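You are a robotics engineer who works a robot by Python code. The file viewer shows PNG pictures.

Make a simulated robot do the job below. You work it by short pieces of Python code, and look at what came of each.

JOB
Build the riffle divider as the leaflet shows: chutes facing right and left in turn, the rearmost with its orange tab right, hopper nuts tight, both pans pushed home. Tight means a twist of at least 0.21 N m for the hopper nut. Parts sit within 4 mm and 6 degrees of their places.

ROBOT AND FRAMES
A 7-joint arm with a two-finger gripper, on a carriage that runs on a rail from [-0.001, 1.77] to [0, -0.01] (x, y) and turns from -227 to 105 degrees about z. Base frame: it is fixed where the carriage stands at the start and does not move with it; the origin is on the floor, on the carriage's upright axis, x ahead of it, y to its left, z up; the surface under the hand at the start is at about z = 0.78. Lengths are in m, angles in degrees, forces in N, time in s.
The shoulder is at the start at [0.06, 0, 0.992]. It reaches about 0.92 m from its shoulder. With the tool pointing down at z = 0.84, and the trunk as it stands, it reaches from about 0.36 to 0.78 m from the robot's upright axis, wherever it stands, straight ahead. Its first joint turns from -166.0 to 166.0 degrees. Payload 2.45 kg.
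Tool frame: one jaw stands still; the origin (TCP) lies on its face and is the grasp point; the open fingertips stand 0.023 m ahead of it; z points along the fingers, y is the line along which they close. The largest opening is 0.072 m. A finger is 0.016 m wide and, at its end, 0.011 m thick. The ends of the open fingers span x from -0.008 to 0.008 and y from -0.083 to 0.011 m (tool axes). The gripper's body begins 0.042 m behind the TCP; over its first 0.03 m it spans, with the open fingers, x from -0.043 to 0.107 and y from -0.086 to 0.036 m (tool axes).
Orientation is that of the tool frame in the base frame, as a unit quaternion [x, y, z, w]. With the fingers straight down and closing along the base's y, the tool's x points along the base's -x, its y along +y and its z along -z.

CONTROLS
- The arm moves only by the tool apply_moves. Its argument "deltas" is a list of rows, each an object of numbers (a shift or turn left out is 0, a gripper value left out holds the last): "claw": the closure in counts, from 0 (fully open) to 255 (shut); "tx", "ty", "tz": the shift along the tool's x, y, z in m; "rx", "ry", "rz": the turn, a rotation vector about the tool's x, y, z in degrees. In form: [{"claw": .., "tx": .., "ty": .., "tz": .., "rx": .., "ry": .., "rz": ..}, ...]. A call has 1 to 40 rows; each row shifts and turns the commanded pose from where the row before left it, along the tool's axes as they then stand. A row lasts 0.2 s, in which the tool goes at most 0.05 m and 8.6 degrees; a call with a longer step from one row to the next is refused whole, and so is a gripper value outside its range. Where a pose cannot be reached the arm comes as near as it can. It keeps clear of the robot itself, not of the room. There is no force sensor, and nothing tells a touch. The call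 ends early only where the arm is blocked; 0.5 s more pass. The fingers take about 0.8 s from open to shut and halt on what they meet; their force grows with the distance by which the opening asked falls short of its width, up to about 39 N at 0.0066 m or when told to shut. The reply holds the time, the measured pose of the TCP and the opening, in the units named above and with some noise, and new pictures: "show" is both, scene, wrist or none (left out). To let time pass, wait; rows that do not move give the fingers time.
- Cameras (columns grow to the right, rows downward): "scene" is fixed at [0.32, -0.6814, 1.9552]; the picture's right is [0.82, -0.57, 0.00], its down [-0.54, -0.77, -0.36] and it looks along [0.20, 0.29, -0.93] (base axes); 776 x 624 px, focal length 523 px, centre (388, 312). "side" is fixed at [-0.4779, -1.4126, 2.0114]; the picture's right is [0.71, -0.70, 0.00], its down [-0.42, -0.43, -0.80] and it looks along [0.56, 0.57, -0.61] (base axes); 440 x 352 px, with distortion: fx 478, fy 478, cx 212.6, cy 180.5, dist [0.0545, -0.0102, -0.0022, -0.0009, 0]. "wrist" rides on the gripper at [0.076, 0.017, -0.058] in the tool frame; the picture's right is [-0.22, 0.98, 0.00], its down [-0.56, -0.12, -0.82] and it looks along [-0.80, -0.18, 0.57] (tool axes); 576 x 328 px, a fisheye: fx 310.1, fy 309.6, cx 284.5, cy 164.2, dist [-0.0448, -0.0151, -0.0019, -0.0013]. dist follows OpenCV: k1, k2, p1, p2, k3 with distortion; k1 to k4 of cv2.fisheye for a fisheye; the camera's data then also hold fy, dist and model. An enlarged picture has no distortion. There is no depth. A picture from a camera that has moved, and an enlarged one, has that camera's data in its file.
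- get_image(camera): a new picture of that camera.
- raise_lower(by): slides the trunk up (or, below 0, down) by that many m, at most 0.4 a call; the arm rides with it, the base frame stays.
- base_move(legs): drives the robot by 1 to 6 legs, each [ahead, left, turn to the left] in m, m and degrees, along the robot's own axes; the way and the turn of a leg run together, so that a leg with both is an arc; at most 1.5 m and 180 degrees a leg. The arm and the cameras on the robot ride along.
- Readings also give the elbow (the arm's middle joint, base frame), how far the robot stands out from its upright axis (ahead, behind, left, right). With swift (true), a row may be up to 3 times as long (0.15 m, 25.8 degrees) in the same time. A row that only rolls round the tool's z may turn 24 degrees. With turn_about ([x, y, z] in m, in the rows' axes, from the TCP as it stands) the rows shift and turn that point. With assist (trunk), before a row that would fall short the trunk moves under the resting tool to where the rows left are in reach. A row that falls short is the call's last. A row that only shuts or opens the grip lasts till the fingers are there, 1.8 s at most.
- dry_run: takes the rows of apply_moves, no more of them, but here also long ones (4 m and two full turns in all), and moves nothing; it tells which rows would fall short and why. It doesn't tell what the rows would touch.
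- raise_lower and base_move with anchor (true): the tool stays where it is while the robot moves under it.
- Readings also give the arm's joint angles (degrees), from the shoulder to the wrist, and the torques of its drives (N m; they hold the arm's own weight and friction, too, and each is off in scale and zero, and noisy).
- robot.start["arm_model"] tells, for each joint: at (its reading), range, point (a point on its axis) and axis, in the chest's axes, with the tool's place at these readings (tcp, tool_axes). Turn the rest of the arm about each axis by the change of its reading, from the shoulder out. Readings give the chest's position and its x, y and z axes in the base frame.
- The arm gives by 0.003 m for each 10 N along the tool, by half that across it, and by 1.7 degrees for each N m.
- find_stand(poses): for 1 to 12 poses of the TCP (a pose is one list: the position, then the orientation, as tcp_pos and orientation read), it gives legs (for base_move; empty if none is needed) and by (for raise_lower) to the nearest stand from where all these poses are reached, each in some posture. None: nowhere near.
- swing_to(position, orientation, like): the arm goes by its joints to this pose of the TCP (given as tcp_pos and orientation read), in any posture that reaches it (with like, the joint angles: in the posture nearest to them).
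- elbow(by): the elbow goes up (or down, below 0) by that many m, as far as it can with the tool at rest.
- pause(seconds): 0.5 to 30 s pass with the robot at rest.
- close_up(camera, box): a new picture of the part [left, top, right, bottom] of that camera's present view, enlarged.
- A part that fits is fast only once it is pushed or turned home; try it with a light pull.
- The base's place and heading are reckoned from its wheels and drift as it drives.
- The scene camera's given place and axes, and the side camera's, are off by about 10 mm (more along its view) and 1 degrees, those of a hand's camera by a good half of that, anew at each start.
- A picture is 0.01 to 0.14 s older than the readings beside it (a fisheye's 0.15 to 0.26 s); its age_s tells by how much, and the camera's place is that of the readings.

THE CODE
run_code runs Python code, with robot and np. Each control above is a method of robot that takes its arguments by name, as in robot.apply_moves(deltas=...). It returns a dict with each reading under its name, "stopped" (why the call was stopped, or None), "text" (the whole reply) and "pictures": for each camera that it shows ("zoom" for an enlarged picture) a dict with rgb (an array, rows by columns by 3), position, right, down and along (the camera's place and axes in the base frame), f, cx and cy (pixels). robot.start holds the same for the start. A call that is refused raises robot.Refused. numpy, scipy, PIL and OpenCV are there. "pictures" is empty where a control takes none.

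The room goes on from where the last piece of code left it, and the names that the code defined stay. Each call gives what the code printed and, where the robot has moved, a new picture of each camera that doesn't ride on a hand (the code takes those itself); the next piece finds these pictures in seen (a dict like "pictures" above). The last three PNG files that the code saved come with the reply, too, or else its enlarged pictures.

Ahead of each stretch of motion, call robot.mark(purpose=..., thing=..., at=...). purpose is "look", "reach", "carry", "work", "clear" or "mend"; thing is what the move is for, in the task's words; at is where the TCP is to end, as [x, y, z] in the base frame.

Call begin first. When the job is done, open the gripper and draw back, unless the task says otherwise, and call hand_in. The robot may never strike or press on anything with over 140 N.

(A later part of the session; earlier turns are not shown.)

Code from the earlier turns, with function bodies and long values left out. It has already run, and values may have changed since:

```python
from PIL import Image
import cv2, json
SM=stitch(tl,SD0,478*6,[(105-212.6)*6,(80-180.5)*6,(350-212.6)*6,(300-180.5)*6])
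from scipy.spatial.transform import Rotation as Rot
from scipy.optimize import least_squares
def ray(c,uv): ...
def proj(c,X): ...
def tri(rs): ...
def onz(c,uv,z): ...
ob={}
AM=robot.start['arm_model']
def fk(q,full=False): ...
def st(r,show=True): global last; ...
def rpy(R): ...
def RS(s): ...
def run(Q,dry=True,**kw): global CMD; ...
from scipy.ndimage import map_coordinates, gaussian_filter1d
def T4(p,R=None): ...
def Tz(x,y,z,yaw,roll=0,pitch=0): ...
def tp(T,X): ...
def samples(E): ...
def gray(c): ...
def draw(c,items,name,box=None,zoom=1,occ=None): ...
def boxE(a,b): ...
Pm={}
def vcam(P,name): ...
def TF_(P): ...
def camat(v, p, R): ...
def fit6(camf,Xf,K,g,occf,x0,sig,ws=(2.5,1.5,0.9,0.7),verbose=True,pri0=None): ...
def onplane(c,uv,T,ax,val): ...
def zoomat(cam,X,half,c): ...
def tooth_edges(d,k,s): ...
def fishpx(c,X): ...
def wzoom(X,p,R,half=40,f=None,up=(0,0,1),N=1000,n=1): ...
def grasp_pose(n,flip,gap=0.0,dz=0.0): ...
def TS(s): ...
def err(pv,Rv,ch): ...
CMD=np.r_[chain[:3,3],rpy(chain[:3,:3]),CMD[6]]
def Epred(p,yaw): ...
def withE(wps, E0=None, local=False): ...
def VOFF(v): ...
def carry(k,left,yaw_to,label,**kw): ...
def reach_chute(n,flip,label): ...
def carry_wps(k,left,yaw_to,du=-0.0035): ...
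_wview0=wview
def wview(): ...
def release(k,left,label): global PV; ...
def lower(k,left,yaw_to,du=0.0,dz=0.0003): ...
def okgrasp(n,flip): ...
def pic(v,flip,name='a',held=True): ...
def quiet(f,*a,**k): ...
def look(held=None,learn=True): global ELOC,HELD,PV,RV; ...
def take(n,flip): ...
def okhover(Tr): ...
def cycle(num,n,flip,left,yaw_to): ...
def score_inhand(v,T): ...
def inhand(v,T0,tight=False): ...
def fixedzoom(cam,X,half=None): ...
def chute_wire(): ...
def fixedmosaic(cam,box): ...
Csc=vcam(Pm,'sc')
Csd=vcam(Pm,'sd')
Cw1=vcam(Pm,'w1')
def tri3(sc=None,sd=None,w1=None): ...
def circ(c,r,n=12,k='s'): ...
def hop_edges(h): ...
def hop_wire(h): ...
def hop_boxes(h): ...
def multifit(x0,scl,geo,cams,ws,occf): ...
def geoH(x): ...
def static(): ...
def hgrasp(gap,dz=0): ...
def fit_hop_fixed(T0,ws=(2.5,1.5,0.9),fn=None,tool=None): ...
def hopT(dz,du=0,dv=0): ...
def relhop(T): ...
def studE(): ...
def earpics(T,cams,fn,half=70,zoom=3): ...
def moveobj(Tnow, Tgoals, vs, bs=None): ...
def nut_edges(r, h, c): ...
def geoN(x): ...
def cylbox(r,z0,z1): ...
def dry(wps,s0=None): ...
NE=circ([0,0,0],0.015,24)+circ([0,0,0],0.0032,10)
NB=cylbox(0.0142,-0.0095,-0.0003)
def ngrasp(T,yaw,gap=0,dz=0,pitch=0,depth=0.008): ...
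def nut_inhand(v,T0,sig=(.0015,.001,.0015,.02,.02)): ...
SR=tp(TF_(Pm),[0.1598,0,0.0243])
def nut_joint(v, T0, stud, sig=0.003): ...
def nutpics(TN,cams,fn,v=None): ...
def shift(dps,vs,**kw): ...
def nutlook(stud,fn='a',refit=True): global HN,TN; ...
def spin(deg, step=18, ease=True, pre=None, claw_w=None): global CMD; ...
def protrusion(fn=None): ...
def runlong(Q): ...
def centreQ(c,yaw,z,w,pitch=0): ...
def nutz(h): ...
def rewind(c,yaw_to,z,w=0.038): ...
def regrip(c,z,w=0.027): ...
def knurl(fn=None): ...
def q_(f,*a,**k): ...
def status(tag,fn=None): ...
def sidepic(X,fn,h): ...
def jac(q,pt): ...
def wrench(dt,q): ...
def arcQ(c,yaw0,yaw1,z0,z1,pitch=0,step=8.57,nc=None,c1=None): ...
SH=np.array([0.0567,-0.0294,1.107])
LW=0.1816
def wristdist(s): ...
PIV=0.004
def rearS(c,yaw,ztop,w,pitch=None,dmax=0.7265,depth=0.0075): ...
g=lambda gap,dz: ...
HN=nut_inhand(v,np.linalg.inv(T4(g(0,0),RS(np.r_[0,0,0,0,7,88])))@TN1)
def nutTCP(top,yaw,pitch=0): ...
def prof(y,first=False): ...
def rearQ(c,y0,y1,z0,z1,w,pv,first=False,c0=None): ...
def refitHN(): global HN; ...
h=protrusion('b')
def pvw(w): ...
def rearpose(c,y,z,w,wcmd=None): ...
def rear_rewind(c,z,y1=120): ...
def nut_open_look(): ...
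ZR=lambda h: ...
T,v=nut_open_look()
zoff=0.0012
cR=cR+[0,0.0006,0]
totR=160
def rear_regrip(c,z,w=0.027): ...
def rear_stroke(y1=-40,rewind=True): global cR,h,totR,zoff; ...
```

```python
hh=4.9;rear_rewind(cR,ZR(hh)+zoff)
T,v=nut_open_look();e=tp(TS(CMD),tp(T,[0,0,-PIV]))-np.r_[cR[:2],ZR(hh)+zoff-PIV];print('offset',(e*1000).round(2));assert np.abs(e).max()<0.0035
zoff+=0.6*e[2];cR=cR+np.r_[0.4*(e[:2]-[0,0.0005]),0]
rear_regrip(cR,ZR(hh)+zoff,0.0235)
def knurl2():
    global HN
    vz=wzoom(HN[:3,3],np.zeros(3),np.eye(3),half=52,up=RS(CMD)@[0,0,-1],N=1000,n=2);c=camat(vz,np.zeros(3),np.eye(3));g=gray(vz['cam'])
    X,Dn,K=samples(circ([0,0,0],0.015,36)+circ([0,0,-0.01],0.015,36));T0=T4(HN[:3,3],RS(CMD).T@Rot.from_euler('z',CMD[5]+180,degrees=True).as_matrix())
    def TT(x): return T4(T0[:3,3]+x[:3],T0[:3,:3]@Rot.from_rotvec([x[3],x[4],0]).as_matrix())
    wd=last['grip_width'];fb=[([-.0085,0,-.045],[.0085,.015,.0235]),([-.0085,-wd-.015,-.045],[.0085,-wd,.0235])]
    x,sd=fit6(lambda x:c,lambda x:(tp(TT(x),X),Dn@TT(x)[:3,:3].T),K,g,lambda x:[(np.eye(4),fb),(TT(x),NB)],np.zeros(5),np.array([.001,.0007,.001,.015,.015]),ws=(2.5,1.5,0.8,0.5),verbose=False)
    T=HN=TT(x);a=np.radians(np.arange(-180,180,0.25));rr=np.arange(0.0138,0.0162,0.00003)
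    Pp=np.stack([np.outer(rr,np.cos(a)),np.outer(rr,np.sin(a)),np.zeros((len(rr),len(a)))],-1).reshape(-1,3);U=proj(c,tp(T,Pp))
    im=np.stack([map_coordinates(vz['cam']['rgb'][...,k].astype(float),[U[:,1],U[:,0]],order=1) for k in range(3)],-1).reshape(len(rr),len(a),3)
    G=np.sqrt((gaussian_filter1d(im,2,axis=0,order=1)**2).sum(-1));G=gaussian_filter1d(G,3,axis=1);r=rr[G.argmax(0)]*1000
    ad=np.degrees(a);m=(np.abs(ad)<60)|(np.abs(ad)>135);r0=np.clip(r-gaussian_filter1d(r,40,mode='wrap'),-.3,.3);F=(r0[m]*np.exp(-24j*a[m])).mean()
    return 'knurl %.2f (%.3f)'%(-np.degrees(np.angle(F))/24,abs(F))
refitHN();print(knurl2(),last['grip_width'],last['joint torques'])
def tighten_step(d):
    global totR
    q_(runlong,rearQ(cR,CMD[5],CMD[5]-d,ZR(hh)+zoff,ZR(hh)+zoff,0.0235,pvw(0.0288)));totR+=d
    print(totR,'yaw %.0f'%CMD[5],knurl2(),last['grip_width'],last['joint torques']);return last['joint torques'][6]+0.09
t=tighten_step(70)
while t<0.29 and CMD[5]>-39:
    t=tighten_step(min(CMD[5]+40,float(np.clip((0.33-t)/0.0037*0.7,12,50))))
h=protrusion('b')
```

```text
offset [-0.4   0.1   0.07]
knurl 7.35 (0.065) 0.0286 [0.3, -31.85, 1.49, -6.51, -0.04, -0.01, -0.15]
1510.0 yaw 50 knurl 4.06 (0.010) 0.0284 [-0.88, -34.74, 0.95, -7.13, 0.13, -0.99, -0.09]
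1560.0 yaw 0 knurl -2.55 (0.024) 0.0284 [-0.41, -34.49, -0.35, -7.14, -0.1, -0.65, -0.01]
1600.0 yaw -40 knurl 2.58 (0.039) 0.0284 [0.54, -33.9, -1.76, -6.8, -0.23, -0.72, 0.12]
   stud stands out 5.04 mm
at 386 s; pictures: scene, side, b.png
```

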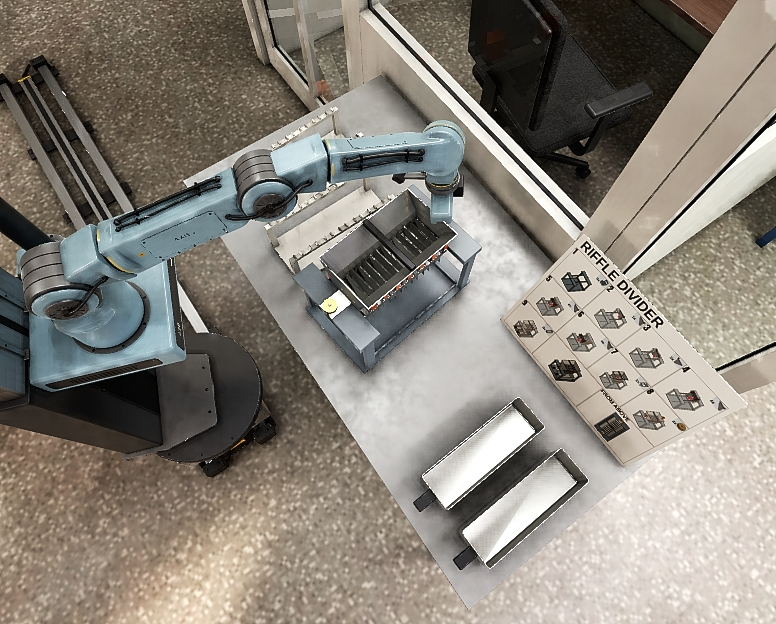

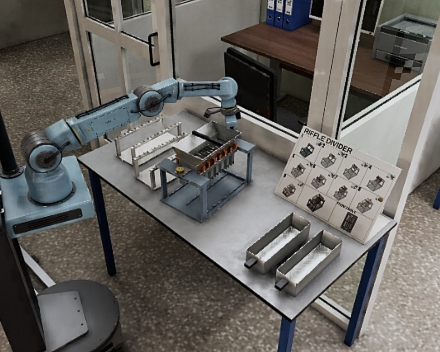

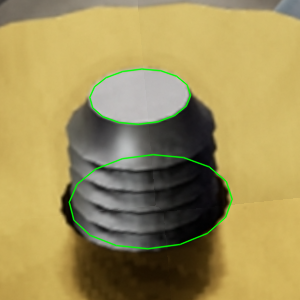

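```python
hh=5.05
rear_rewind(cR,ZR(hh)+zoff,y1=20);rear_regrip(cR,ZR(hh)+zoff,0.0235);print(last['grip_width'],last['joint torques'])
def tighten_step(d):
    global totR
    q_(runlong,rearQ(cR,CMD[5],CMD[5]-d,ZR(hh)+zoff,ZR(hh)+zoff,0.0235,pvw(0.0288)));totR+=d
    print(totR,'yaw %.0f'%CMD[5],last['grip_width'],last['joint torques']);return last['joint torques'][6]+0.09
t=tighten_step(36)
while t<0.31 and CMD[5]>-39: t=tighten_step(12)
Image.fromarray(np.zeros((8,8,3),np.uint8)).save('a.png')
```

```text
0.0283 [-0.61, -31.9, 0.07, -6.02, -0.1, 0.05, -0.16]
1636.0 yaw -16 0.0283 [0.56, -32.47, -0.92, -5.75, -0.22, -0.31, -0.02]
1648.0 yaw -28 0.0283 [0.58, -32.29, -1.08, -5.84, -0.18, -0.44, 0.13]
1660.0 yaw -40 0.0293 [0.53, -30.12, -1.42, -5.29, -0.15, 0.16, 0.06]
at 393 s; pictures: scene, side, a.png
```

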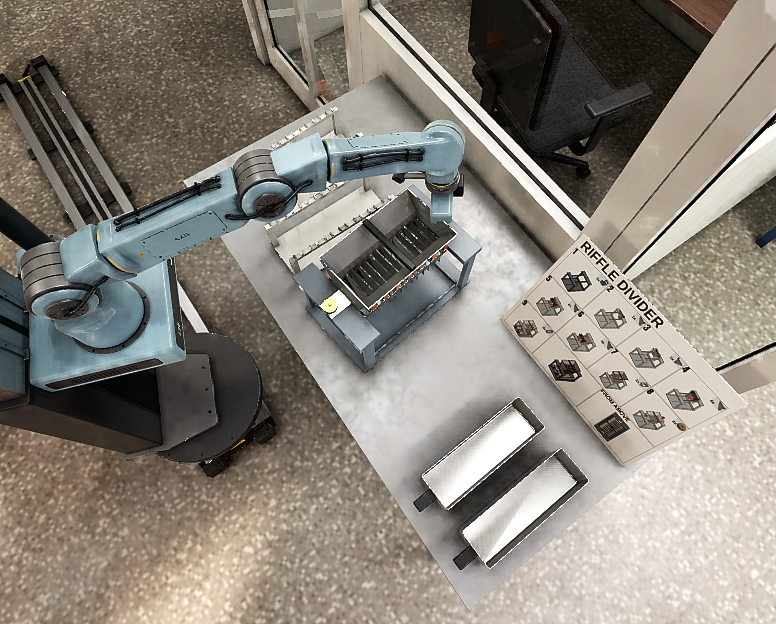

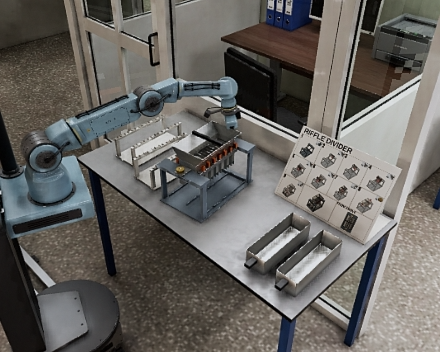

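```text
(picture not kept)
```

```python
rear_rewind(cR,ZR(hh)+zoff,y1=120)
T,v=nut_open_look();e=tp(TS(CMD),tp(T,[0,0,-PIV]))-np.r_[cR[:2],ZR(hh)+zoff-PIV];print('offset',(e*1000).round(2));assert np.abs(e).max()<0.0035
zoff+=0.6*e[2]-0.001;cR=cR+np.r_[0.6*e[:2],0]
rear_regrip(cR,ZR(hh)+zoff,0.0)
refitHN();print(knurl2(),last['grip_width'],last['joint torques'])
PITCH=CMD[4]
def tighten_flat(d):
    S=[CMD]
    for y in np.linspace(CMD[5],CMD[5]-d,int(np.ceil(d/5))+1)[1:]:
        s=np.r_[0,0,0,0,PITCH,y,0.0];s[:3]=np.r_[cR[:2],ZR(hh)+zoff-PIV]-RS(s)@pvw(0.0288);S.append(s)
    q_(runlong,np.array(S));print('yaw %.0f'%CMD[5],knurl2(),last['grip_width'],last['joint torques']);return last['joint torques'][6]+0.09
t=tighten_flat(10)
while t<0.31 and CMD[5]>79: t=tighten_flat(10)
h=protrusion('b')
```

```text
offset [-0.35  0.5  -0.44]
knurl 7.01 (0.063) 0.0287 [-1.14, -30.71, 2.19, -5.81, 0.23, -0.05, -0.11]
yaw 110 knurl 7.08 (0.059) 0.0287 [-2.98, -30.59, 2.54, -5.55, 0.67, -0.08, 0.23]
   stud stands out 5.04 mm
at 400 s; pictures: scene, side, b.png
```

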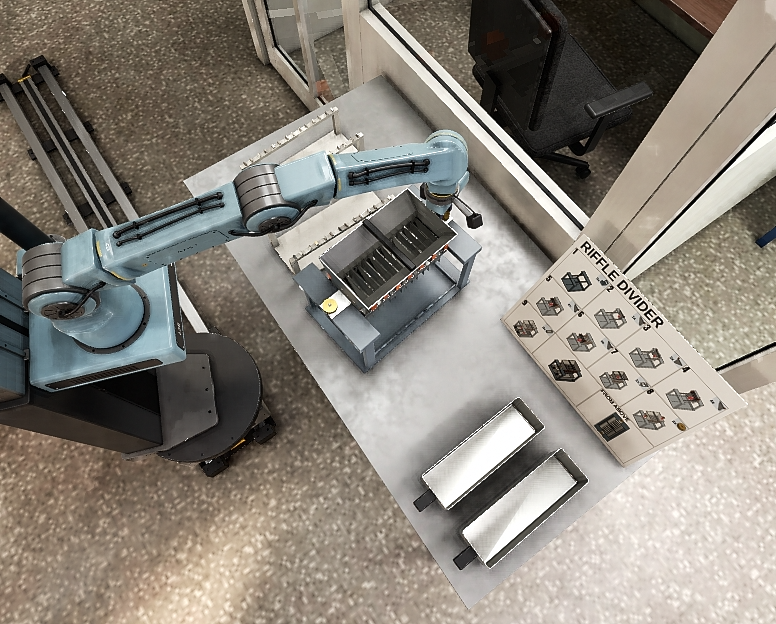

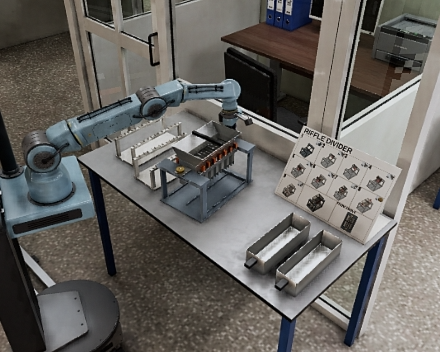

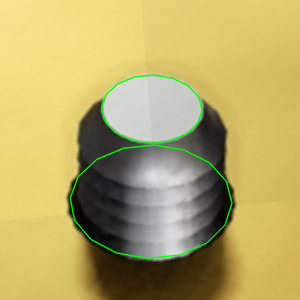

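```python
o=np.array([1200,1440])
pp={'p1':dict(FL=((313,1055),(848,1018)),FR=((470,1258),(961,1090)),RR=((1049,763),(1234,855)),RL=((890,581),(1125,794)),hFL=((259,1217),(835,1101)),hFR=((301,1270),(866,1118)),hRR=((398,1190),(914,1079)),hRL=((357,1137),(884,1062))),
'p2':dict(FL=((555,1392),(1029,1137)),FR=((720,1612),(1150,1220)),RR=((1314,1086),(1423,963)),RL=((1146,890),(1305,897)),hFL=((499,1560),(1019,1228)),hFR=((545,1618),(1053,1248)),hRR=((643,1530),(1104,1206)),hRL=((598,1476),(1070,1186)))}
for k,dd_ in pp.items():
    for n,(a,b) in dd_.items(): print(k,n,*tri3(o+a,b))
Cw0=vcam(Pm,'w0');TFm=TF_(Pm);Fi=np.linalg.inv(TFm)
def loc(*rs): X,e=tri([ray(c,uv) for c,uv in rs]);return (tp(Fi,X)*1000).round(1),(np.array(e)*1000).round(1)
ob_=np.array([660,690])
print('stop L',*loc((Csc,ob_+(752,350)),(Cw0,(1069,402)),(Cw1,(729,563))))
print('stop R',*loc((Csc,ob_+(1060,641)),(Csd,(842,597))))
print('centre rear',*loc((Csd,(734,560)),(Cw0,(1230,423))))
print('left rear',*loc((Csc,ob_+(744,362)),(Cw0,(1066,420)),(Cw1,(727,587))))
print('right rear',*loc((Csc,ob_+(1050,660)),(Cw1,(1099,597))))
for n in('BFL','BFR','BRR'): print(n,*loc((Csc,ob[n]['sc']),(Csd,ob[n]['sd'])))
for n,uv in(('centre front top',(489,744)),('centre front bottom',(490,753)),('left front top',(385,690)),('left front bottom',(386,699)),('leg FL inner',(377,703)),('leg FL front',(357,715)),('leg FR front-left',(577,834)),('leg FR',(593,841)),('beam under',(574,656))):
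    print(n,[ (onplane(Csd,uv,TFm,2,z)*1000).round(1) for z in(-0.1753,-0.169)])
Image.fromarray(cv2.resize(SM['rgb'][480:880,310:910],None,fx=2,fy=2,interpolation=cv2.INTER_CUBIC)).save('a.png')
```

```text
p1 FL [ 0.4125 -0.6619  0.8483] [0.2 0.2]
p1 FR [ 0.4168 -0.7432  0.8485] [0.8 0.8]
p1 RR [ 0.6821 -0.7302  0.8479] [0.3 0.3]
p1 RL [ 0.6781 -0.6492  0.8486] [0.2 0.2]
p1 hFL [ 0.3679 -0.6935  0.8379] [0. 0.]
p1 hFR [ 0.3696 -0.715   0.8397] [0.1 0.1]
p1 hRR [ 0.4113 -0.7133  0.8386] [0. 0.]
p1 hRL [ 0.4102 -0.6918  0.8369] [0. 0.]
p2 FL [ 0.4151 -0.792   0.8504] [0.1 0.1]
p2 FR [ 0.4182 -0.873   0.8483] [0.9 0.9]
p2 RR [ 0.6839 -0.8631  0.8489] [0.3 0.3]
p2 RL [ 0.6808 -0.7824  0.8489] [0. 0.]
p2 hFL [ 0.3708 -0.8229  0.8383] [0.3 0.3]
p2 hFR [ 0.3725 -0.8446  0.8393] [0.2 0.2]
p2 hRR [ 0.4152 -0.8434  0.837 ] [1.1 1.1]
p2 hRL [ 0.413  -0.8222  0.8373] [1. 1.]
stop L [ 140.3   91.2 -159.6] [0.6 0.4 1. ]
stop R [ 143.   -90.4 -164.8] [0.1 0.1]
centre rear [ 134.4   -1.2 -168. ] [0.2 0.2]
left rear [ 135.4   91.6 -168.2] [1.5 0.8 1.5]
right rear [ 134.8  -93.4 -166.1] [0.2 0.2]
BFL [-174.5  107.1 -174.4] [0.2 0.2]
BFR [-172.9 -108.  -176.1] [0.9 0.9]
BRR [ 174.  -108.4 -177.2] [0.2 0.2]
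centre front top [array([-126.1,    6. , -175.3]), array([-131.7,    0.9, -169. ])]
centre front bottom [array([-132.7,   -0.7, -175.3]), array([-138.3,   -5.8, -169. ])]
left front top [array([-127. ,   99.5, -175.3]), array([-132.6,   93.9, -169. ])]
left front bottom [array([-133.8,   92.3, -175.3]), array([-139.3,   86.7, -169. ])]
leg FL inner [array([-140.8,   94.1, -175.3]), array([-146.3,   88.5, -169. ])]
leg FL front [array([-158.7,   95.9, -175.3]), array([-164.1,   90.2, -169. ])]
leg FR front-left [array([-158.9,  -97.6, -175.3]), array([-164.3, -102.2, -169. ])]
leg FR [array([-157.6, -109.9, -175.3]), array([-163.1, -114.5, -169. ])]
beam under [array([ -17.3,   22.9, -175.3]), array([ -23.4,   17.6, -169. ])]
at 400 s; pictures: a.png
```

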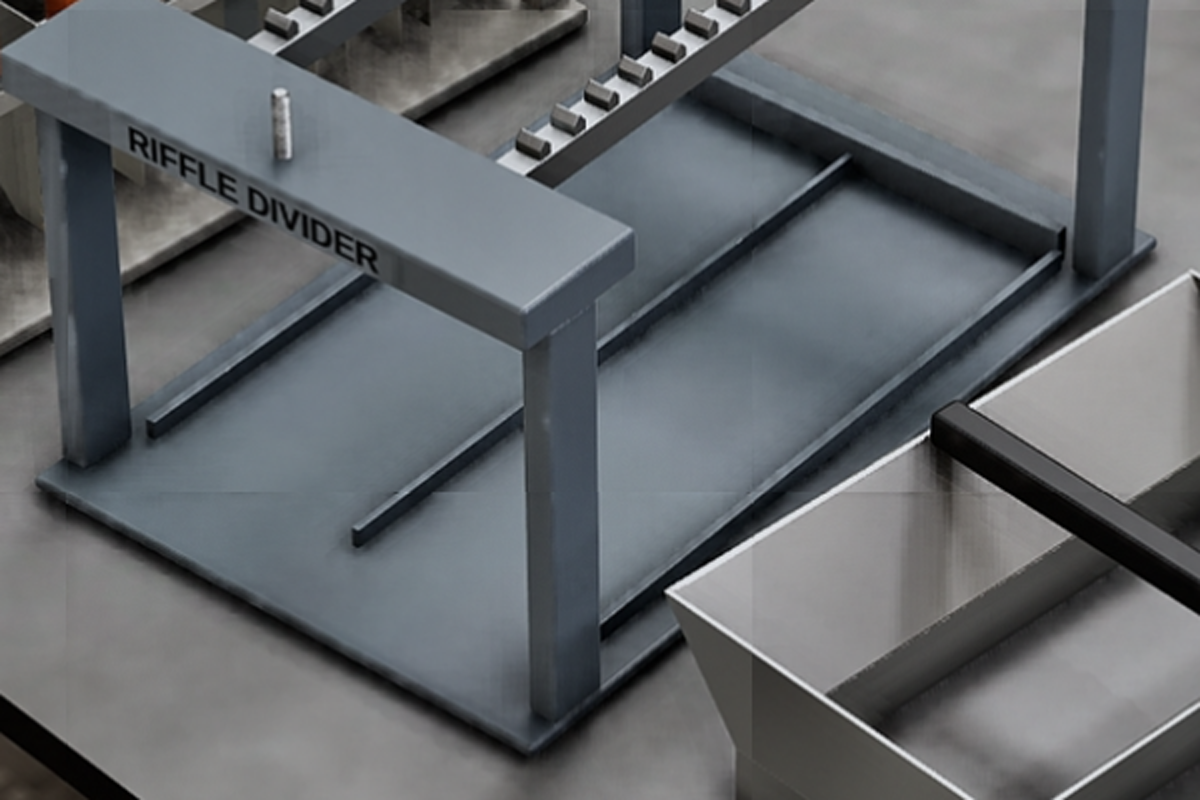

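```python
PD=dict(L=0.1345,W=0.042,H=0.0686,hl=0.044,hw=0.012,ht=0.058,hb=0.046)
def pan_edges(p,handle=True):
    E=[([-p['L']+.008,s*p['W'],p['H']],[p['L']-.008,s*p['W'],p['H']],'r',20) for s in(1,-1)]+[([s*p['L'],-p['W']+.008,p['H']],[s*p['L'],p['W']-.008,p['H']],'r',8) for s in(1,-1)]
    return E
def pan_wire(p): return boxE([-p['L']-p['hl'],-p['hw'],p['hb']],[-p['L'],p['hw'],p['ht']])+boxE([-p['L'],-p['W'],0],[p['L'],p['W'],p['H']])
def geoP(x):
    p=dict(PD);p.update(L=x[7],W=x[8]);X,Dn,K=samples(pan_edges(p));Ta=Tz(x[0],x[1],x[6],x[2]);Tb=Tz(x[3],x[4],x[6],x[5])
    return np.vstack([tp(Ta,X),tp(Tb,X)]),np.vstack([Dn@Ta[:3,:3].T,Dn@Tb[:3,:3].T]),np.r_[K,K]
xp,sd=multifit([0.5474,-0.6961,2.78,0.5495,-0.8276,2.1,0.780,0.1345,0.042],np.array([.003,.003,1,.003,.003,1,.003,.002,.002]),geoP,[Csc,Csd],(2.5,1.5,0.9),lambda x:[]);print(xp)
PD.update(L=xp[7],W=xp[8]);TP1=Tz(xp[0],xp[1],xp[6],xp[2]);TP2=Tz(xp[3],xp[4],xp[6],xp[5])
print('table edge',[onz(Csc,o+uv,0.780) for uv in((0,975),(490,1708))],onz(Csc,np.array([660,690])+(0,915),0.78))
it=[(T,pan_wire(PD),(0,255,0)) for T in(TP1,TP2)]
draw(Csd,it,'a',[810,960,1260,1320],2.4)
# own IK to test postures
lim=np.array(AM['range'])
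def chestT(y,hd,z): return Tz(0,y,z,hd)
def ik(T,C,q0,wq=0.002):
    Tl=np.linalg.inv(C)@T
    def f(q):
        F=fk(q);return np.r_[(F[:3,3]-Tl[:3,3])*100,Rot.from_matrix(F[:3,:3]@Tl[:3,:3].T).as_rotvec()*20,(q-q0)*wq,q[2]*wq*0.3]
    s=least_squares(f,np.clip(q0,lim[:,0]+1,lim[:,1]-1),bounds=(lim[:,0],lim[:,1]));return s.x,np.abs(s.fun[:6]).max()
def Rh(az,up=0):
    z=np.array([np.cos(np.radians(az)),np.sin(np.radians(az)),0]);y=np.array([0,0,-1.]);return np.stack([np.cross(y,z),y,z],1)
def pangrasp(TP,rel,back=0,dz=0):
    a=np.radians(rel);dl=np.array([np.cos(a),np.sin(a),0]);tip=np.array([-PD['L']-0.005-0.008*abs(np.sin(a)),0,PD['hb']+dz]);tip[1]=np.tan(a)*(tip[0]+PD['L']+0.0235)
    return TP@T4(tip-dl*(0.023+back),Rh(rel))
def laneT(side,du=0,dv=0,dz=0): return TF_(Pm)@Tz(0.0015+du,side*0.0462+dv,-0.1755+dz,0)
for name,C,Ts in(('pan1',chestT(0.10,-70,0.95),[pangrasp(TP1,-25,0.06),pangrasp(TP1,-25),pangrasp(Tz(0.27,-0.55,0.8,5),-25),pangrasp(laneT(-1,-0.33),-25),pangrasp(laneT(-1,-0.16),-25),pangrasp(laneT(-1),-25)]),
                 ('pan2',chestT(-0.009,-70,0.95),[pangrasp(TP2,-28,0.06),pangrasp(TP2,-28),pangrasp(Tz(0.27,-0.6,0.8,5),-28)]),('pan2b',chestT(0.22,-70,0.95),[pangrasp(Tz(0.27,-0.37,0.8,5),-28),pangrasp(laneT(1,-0.33),-28),pangrasp(laneT(1),-28)])):
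    q=np.array([0,70,0,40,-110,50,-100.])
    for T in Ts:
        q,e=ik(T,C,q);print(name,T[:3,3].round(3),q.round(0),round(e,3))
```

```text
fit n [112, 112] med 0.23
[ 0.5467 -0.696   2.6651  0.5493 -0.8276  2.061   0.7818  0.1342  0.0413]
table edge [array([ 0.3418, -0.5732,  0.78  ]), array([ 0.3436, -0.8638,  0.78  ])] [ 0.34   -0.1914  0.78  ]
pan1 [ 0.328 -0.678  0.828] [ 28.  84.  51.  57. -98. -45. -38.] 0.002
pan1 [ 0.383 -0.701  0.828] [ 17.  88.  47.  39. -99. -48. -26.] 0.001
pan1 [ 0.107 -0.562  0.846] [ 58.  72.  47.  93. -94. -58. -45.] 0.001
pan1 [ 0.119 -0.377  0.832] [ 67.  67.  44. 129. -79. -58. -78.] 0.001
pan1 [ 0.287 -0.356  0.832] [  43.   69.   46.  132.  -43.  -64. -101.] 0.001
pan1 [ 0.446 -0.335  0.832] [  21.   72.   51.  122.  -21.  -68. -108.] 0.001
pan2 [ 0.332 -0.804  0.828] [ 26.  85.  51.  54. -96. -42. -39.] 0.002
pan2 [ 0.386 -0.831  0.828] [ 13.  90.  45.  30. -99. -47. -22.] 0.002
pan2 [ 0.107 -0.611  0.846] [ 62.  68.  46. 109. -82. -57. -61.] 0.002
pan2b [ 0.107 -0.381  0.846] [  71.   79.   62.  109. -102.  -37.  -61.] 0.001
pan2b [ 0.107 -0.285  0.832] [ 78.  80.  60. 125. -95. -35. -77.] 0.001
pan2b [ 0.434 -0.243  0.832] [  26.   76.   56.  120.  -21.  -62. -116.] 0.002
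at 400 s; pictures: a.png
```

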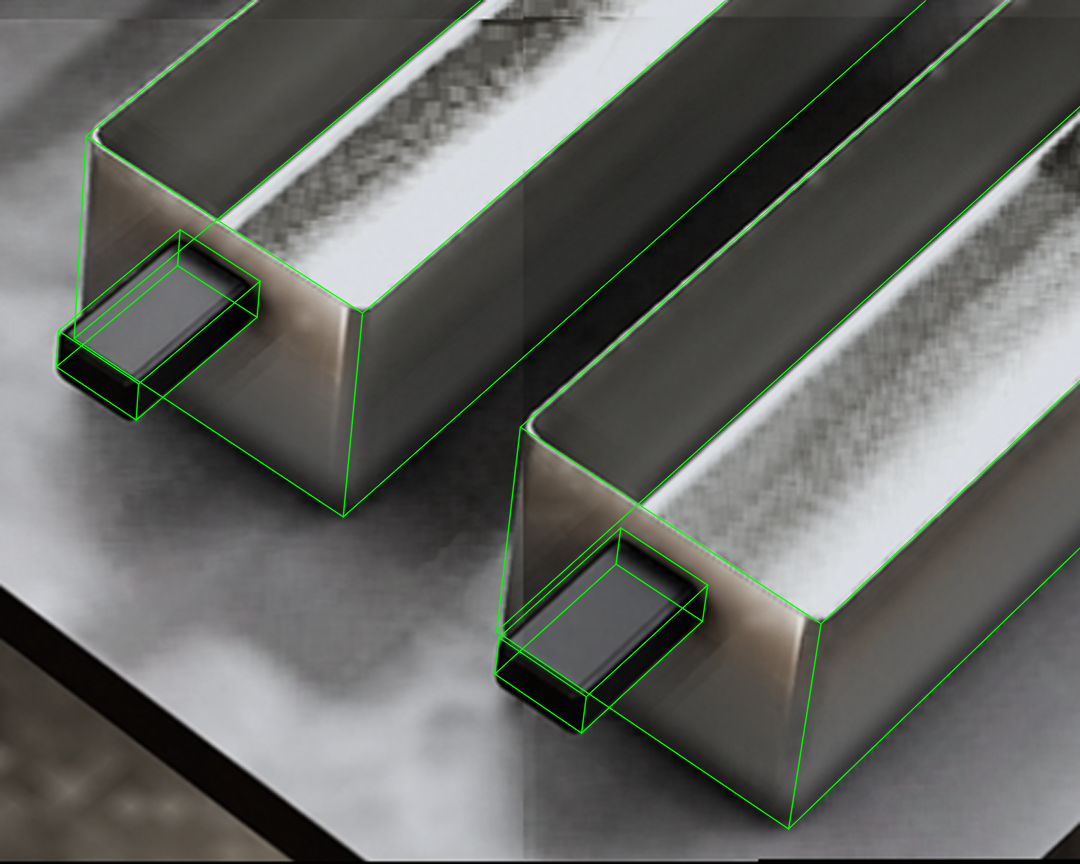

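```python
from PIL import Image
r1=robot.get_image(camera='scene')['pictures']['scene']; r2=robot.get_image(camera='side')['pictures']['side']
Image.fromarray(r1['rgb']).resize((1552,1248),Image.LANCZOS).save('sc_now.png')
Image.fromarray(r2['rgb']).resize((1320,1056),Image.LANCZOS).save('sd_now.png')
print(cR,ZR(hh)+zoff,PITCH,PD)
```

```text
[ 0.7587 -0.2526  0.9861] 0.9788643577434724 2.89375 {'L': np.float64(0.13416501901519023), 'W': np.float64(0.04132420525754224), 'H': 0.0686, 'hl': 0.044, 'hw': 0.012, 'ht': 0.058, 'hb': 0.046}
at 400 s; pictures: sc_now.png, sd_now.png
```

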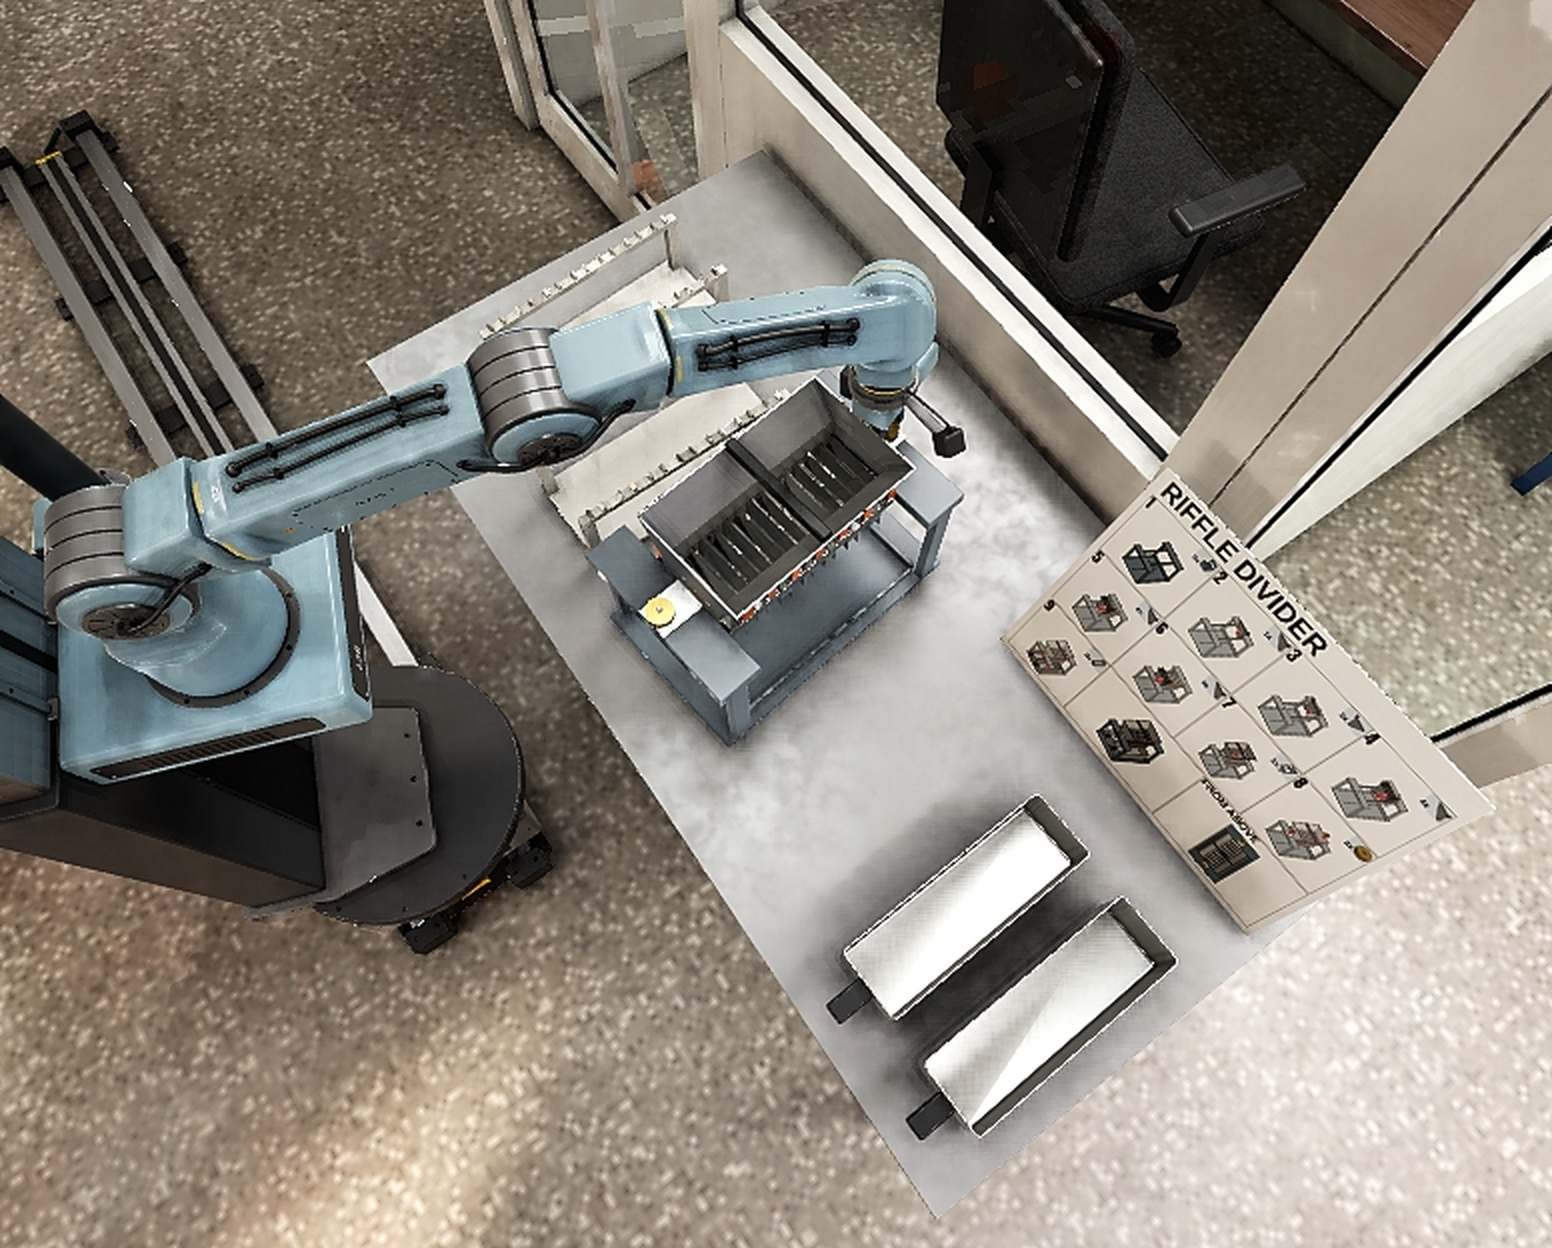

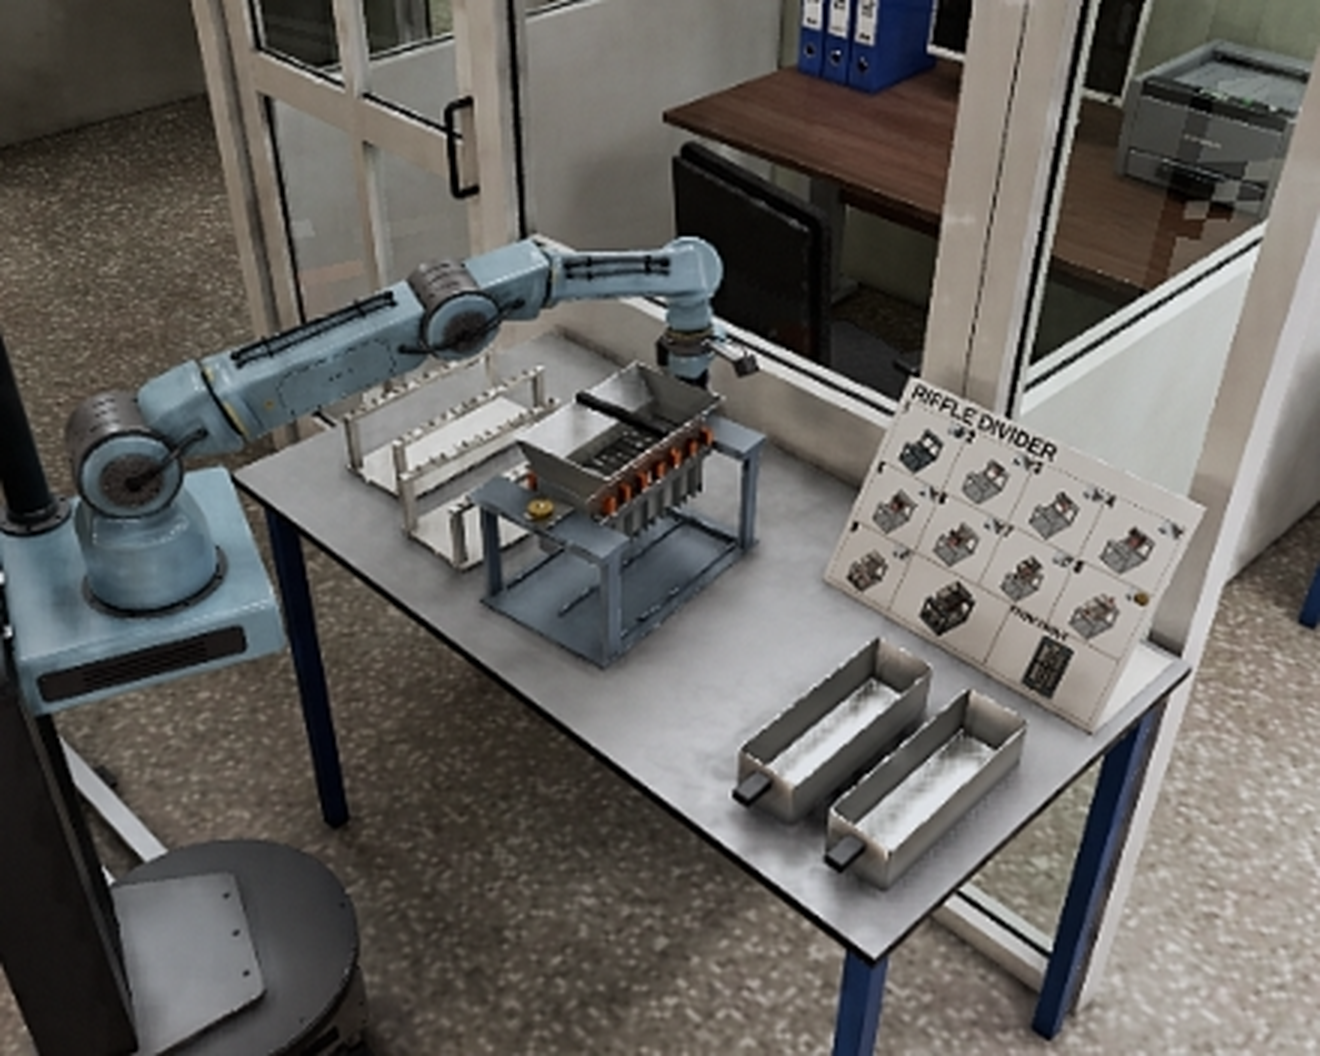

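```python
print(lim.T, LW, SH, {k:np.round(v,4).tolist() for k,v in AM.items()})
def pq(T): return list(map(float,T[:3,3]))+list(map(float,Rot.from_matrix(T[:3,:3]).as_quat()))
def Hh(rel): return np.linalg.inv(pangrasp(np.eye(4),rel))
def keyposes(TP,side,rel):
    G=pangrasp(np.eye(4),rel)
    return dict(pre=pangrasp(TP,rel,0.06,-0.006),grasp=TP@G,start=laneT(side,-0.33,0,0.015)@G,mid=laneT(side,-0.17,0,0.005)@G,home=laneT(side)@G,out=pangrasp(laneT(side),rel,0.06,-0.004))
for TP,side,rel in ((TP1,-1,-25),(TP1,1,-25),(TP2,1,-28),(TP2,-1,-28)):
    K=keyposes(TP,side,rel)
    f=robot.find_stand(poses=[pq(T) for T in K.values()]); print(side,rel,f['text'][:300])
    f=robot.find_stand(poses=[pq(K[k]) for k in('start','mid','home','out')]); print('   ins only',f['text'][:300])
qc=np.array(last['joint angles'])
for (y,hd,z) in((-0.009,-20.6,1.11),(0.07,-20.6,1.11),(0.10,-20.6,1.11),(-0.009,-20.6,0.95),(0.10,-20.6,0.95),(0.10,-70,0.95)):
    print('stand',y,hd,z)
    q=np.array([-20,84,30,57,-98,-45,-38.])
    for k,T in keyposes(TP1,-1,-25).items():
        q,e=ik(T,chestT(y,hd,z),q);print('  ',k,T[:3,3].round(3),q.round(0),round(e,3))
Image.new('RGB',(8,8)).save('tiny.png')
```

```text
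Traceback (most recent call last):
  File "code94", line 1, in <module>
    print(lim.T, LW, SH, {k:np.round(v,4).tolist() for k,v in AM.items()})
                            ~~~~~~~~^^^^^
numpy._core._exceptions._UFuncOutputCastingError: Cannot cast ufunc 'multiply' output from dtype('float64') to dtype('bool') with casting rule 'same_kind'
at 400 s; pictures: none, as the robot has not moved
```

```python
print(lim.T, LW, SH, AM)
def pq(T): return list(map(float,T[:3,3]))+list(map(float,Rot.from_matrix(T[:3,:3]).as_quat()))
def keyposes(TP,side,rel):
    G=pangrasp(np.eye(4),rel)
    return dict(pre=pangrasp(TP,rel,0.06,-0.006),grasp=TP@G,start=laneT(side,-0.33,0,0.015)@G,mid=laneT(side,-0.17,0,0.005)@G,home=laneT(side)@G,out=pangrasp(laneT(side),rel,0.06,-0.004))
for TP,side,rel in ((TP1,-1,-25),(TP1,1,-25),(TP2,1,-28),(TP2,-1,-28)):
    K=keyposes(TP,side,rel)
    f=robot.find_stand(poses=[pq(T) for T in K.values()]); print(side,rel,f['text'][:300])
    f=robot.find_stand(poses=[pq(K[k]) for k in('start','mid','home','out')]); print('   ins only',f['text'][:300])
qc=np.array(last['joint angles'])
for (y,hd,z) in((-0.009,-20.6,1.11),(0.07,-20.6,1.11),(0.10,-20.6,1.11),(-0.009,-20.6,0.95),(0.10,-20.6,0.95),(0.10,-70,0.95)):
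    print('stand',y,hd,z)
    q=np.array([-20,84,30,57,-98,-45,-38.])
    for k,T in keyposes(TP1,-1,-25).items():
        q,e=ik(T,chestT(y,hd,z),q);print('  ',k,T[:3,3].round(3),q.round(0),round(e,3))
Image.new('RGB',(8,8)).save('tiny.png')
```

```text
[[-164.  -84. -147.    2. -164. -164. -172.]
 [ 164.  118.  147.  147.  164.  164.  172.]] 0.1816 [ 0.0567 -0.0294  1.107 ] {'at': [-4.37, 2.92, -8.11, 104.52, -24.67, 86.24, -28.96], 'range': [[-164.0, 164.0], [-84.0, 118.0], [-147.0, 147.0], [2.0, 147.0], [-164.0, 164.0], [-164.0, 164.0], [-172.0, 172.0]], 'point': [[0.06, 0.0, -0.1684], [0.06, 0.0, 0.0], [0.0662, 0.0005, 0.1216], [0.1188, -0.0009, 0.4034], [0.2289, -0.0081, 0.4089], [0.4388, -0.0222, 0.343], [0.4388, -0.0222, 0.273]], 'axis': [[0.0, 0.0, -1.0], [-0.0762, 0.9971, 0.0], [0.0508, 0.0039, 0.9987], [0.0651, 0.9979, -0.0072], [0.952, -0.0642, -0.2992], [0.4193, 0.7577, -0.5002], [0.0001, 0.0, -1.0]], 'slides': [False, False, False, False, False, False, False], 'tcp': [0.4388, -0.0222, 0.1614], 'tool_axes': [[-1.0, -0.0001, -0.0001], [-0.0001, 1.0, 0.0], [0.0001, 0.0, -1.0]]}
-1 -25 legs: []
by: -0.1
   ins only legs: []
by: 0.0
1 -25 legs: []
by: 0.0
   ins only legs: []
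by: 0.0
1 -28 legs: None
by: None
   ins only legs: [[-0.0094, 0.0248, 0.0]]
by: 0.0
-1 -28 legs: None
by: None
   ins only legs: []
by: 0.0
stand -0.009 -20.6 1.11
   pre [ 0.328 -0.678  0.822] [ 74.  91.  29.  66. -66. -67. -55.] 0.001
   grasp [ 0.383 -0.701  0.828] [ 67.  93.  29.  55. -65. -64. -50.] 0.0
   start [ 0.119 -0.377  0.847] [102.  79.  11. 126. -71. -89. -86.] 0.001
   mid [ 0.277 -0.357  0.837] [  86.   86.   23.  129.  -48.  -87. -103.] 0.0
   home [ 0.446 -0.335  0.832] [  67.   92.   38.  121.  -27.  -86. -111.] 0.0
   out [ 0.389 -0.317  0.828] [  72.   93.   32.  128.  -31.  -91. -112.] 0.0
stand 0.07 -20.6 1.11
   pre [ 0.328 -0.678  0.822] [ 68. 102.  32.  29. -83. -67. -27.] 0.001
   grasp [ 0.383 -0.701  0.828] [ 59. 107.  28.  12. -82. -62. -18.] 0.99
   start [ 0.119 -0.377  0.847] [101.  78.  17. 114. -73. -86. -74.] 0.001
   mid [ 0.277 -0.357  0.837] [ 86.  83.  25. 118. -53. -81. -91.] 0.0
   home [ 0.446 -0.335  0.832] [  67.   88.   35.  111.  -34.  -79. -100.] 0.0
   out [ 0.389 -0.317  0.828] [  73.   88.   31.  118.  -37.  -84. -100.] 0.0
stand 0.1 -20.6 1.11
   pre [ 0.328 -0.678  0.822] [ 63. 108.  30.  12. -85. -67. -15.] 0.956
   grasp [ 0.383 -0.701  0.828] [ 58. 106.  25.  12. -80. -58. -19.] 2.408
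   start [ 0.119 -0.377  0.847] [101.  78.  19. 109. -74. -84. -69.] 0.001
   mid [ 0.277 -0.357  0.837] [ 86.  83.  26. 113. -56. -79. -86.] 0.0
   home [ 0.446 -0.335  0.832] [ 68.  87.  35. 106. -37. -76. -96.] 0.0
   out [ 0.389 -0.317  0.828] [ 73.  87.  31. 113. -40. -80. -96.] 0.0
stand -0.009 -20.6 0.95
   pre [ 0.328 -0.678  0.822] [ 74.  69.  25.  82. -57. -67. -51.] 0.001
   grasp [ 0.383 -0.701  0.828] [ 68.  72.  25.  73. -57. -63. -48.] 0.0
   start [ 0.119 -0.377  0.847] [102.  53.  14. 140. -67. -93. -73.] 0.001
   mid [ 0.277 -0.357  0.837] [ 82.  59.  25. 146. -36. -94. -90.] 0.001
   home [ 0.446 -0.335  0.832] [ 61.  64.  38. 136.  -9. -93. -96.] 0.001
   out [ 0.389 -0.317  0.828] [  66.   65.   35.  144.  -13. -100.  -97.] 0.0
stand 0.1 -20.6 0.95
   pre [ 0.328 -0.678  0.822] [ 70.  84.  30.  43. -81. -62. -23.] 0.0
   grasp [ 0.383 -0.701  0.828] [ 59.  95.  23.  12. -85. -62.  -3.] 0.246
   start [ 0.119 -0.377  0.847] [100.  55.  19. 122. -67. -89. -58.] 0.002
   mid [ 0.277 -0.357  0.837] [ 83.  57.  25. 127. -45. -84. -74.] 0.001
   home [ 0.446 -0.335  0.832] [ 63.  61.  31. 120. -24. -80. -83.] 0.0
   out [ 0.389 -0.317  0.828] [ 68.  60.  29. 128. -27. -86. -83.] 0.0
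stand 0.1 -70 0.95
   pre [ 0.328 -0.678  0.822] [ 23.  81.  37.  57. -81. -54. -38.] 0.0
   grasp [ 0.383 -0.701  0.828] [ 14.  85.  33.  39. -83. -53. -26.] 0.001
   start [ 0.119 -0.377  0.847] [ 55.  57.  29. 130. -68. -78. -70.] 0.001
   mid [ 0.277 -0.357  0.837] [ 35.  61.  34. 132. -41. -78. -87.] 0.001
   home [ 0.446 -0.335  0.832] [ 14.  65.  40. 122. -19. -77. -95.] 0.0
   out [ 0.389 -0.317  0.828] [ 19.  64.  38. 131. -21. -83. -95.] 0.0
at 400 s; pictures: scene, side, tiny.png
```

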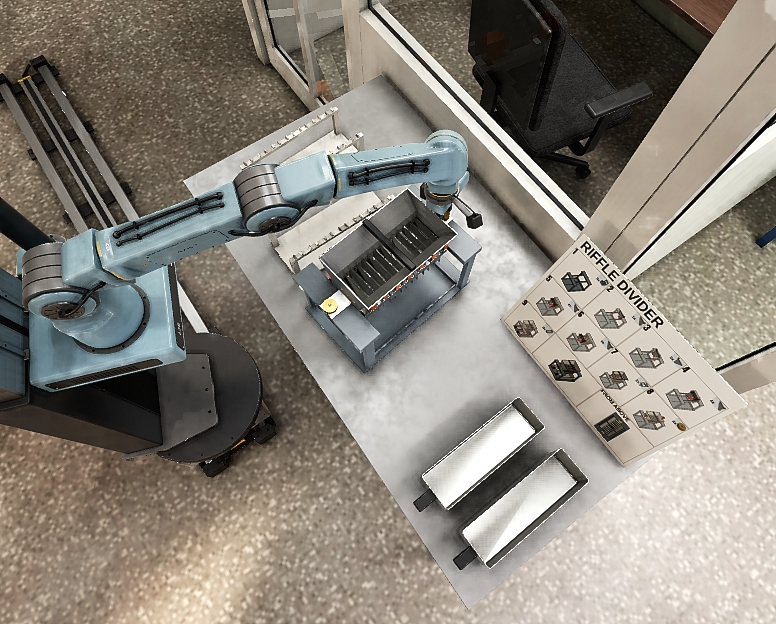

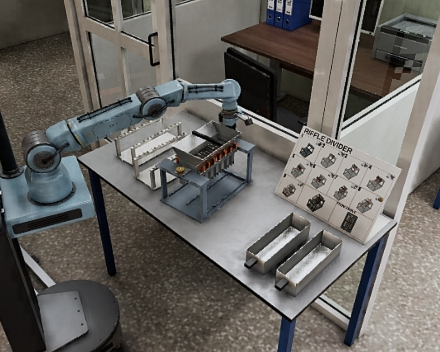

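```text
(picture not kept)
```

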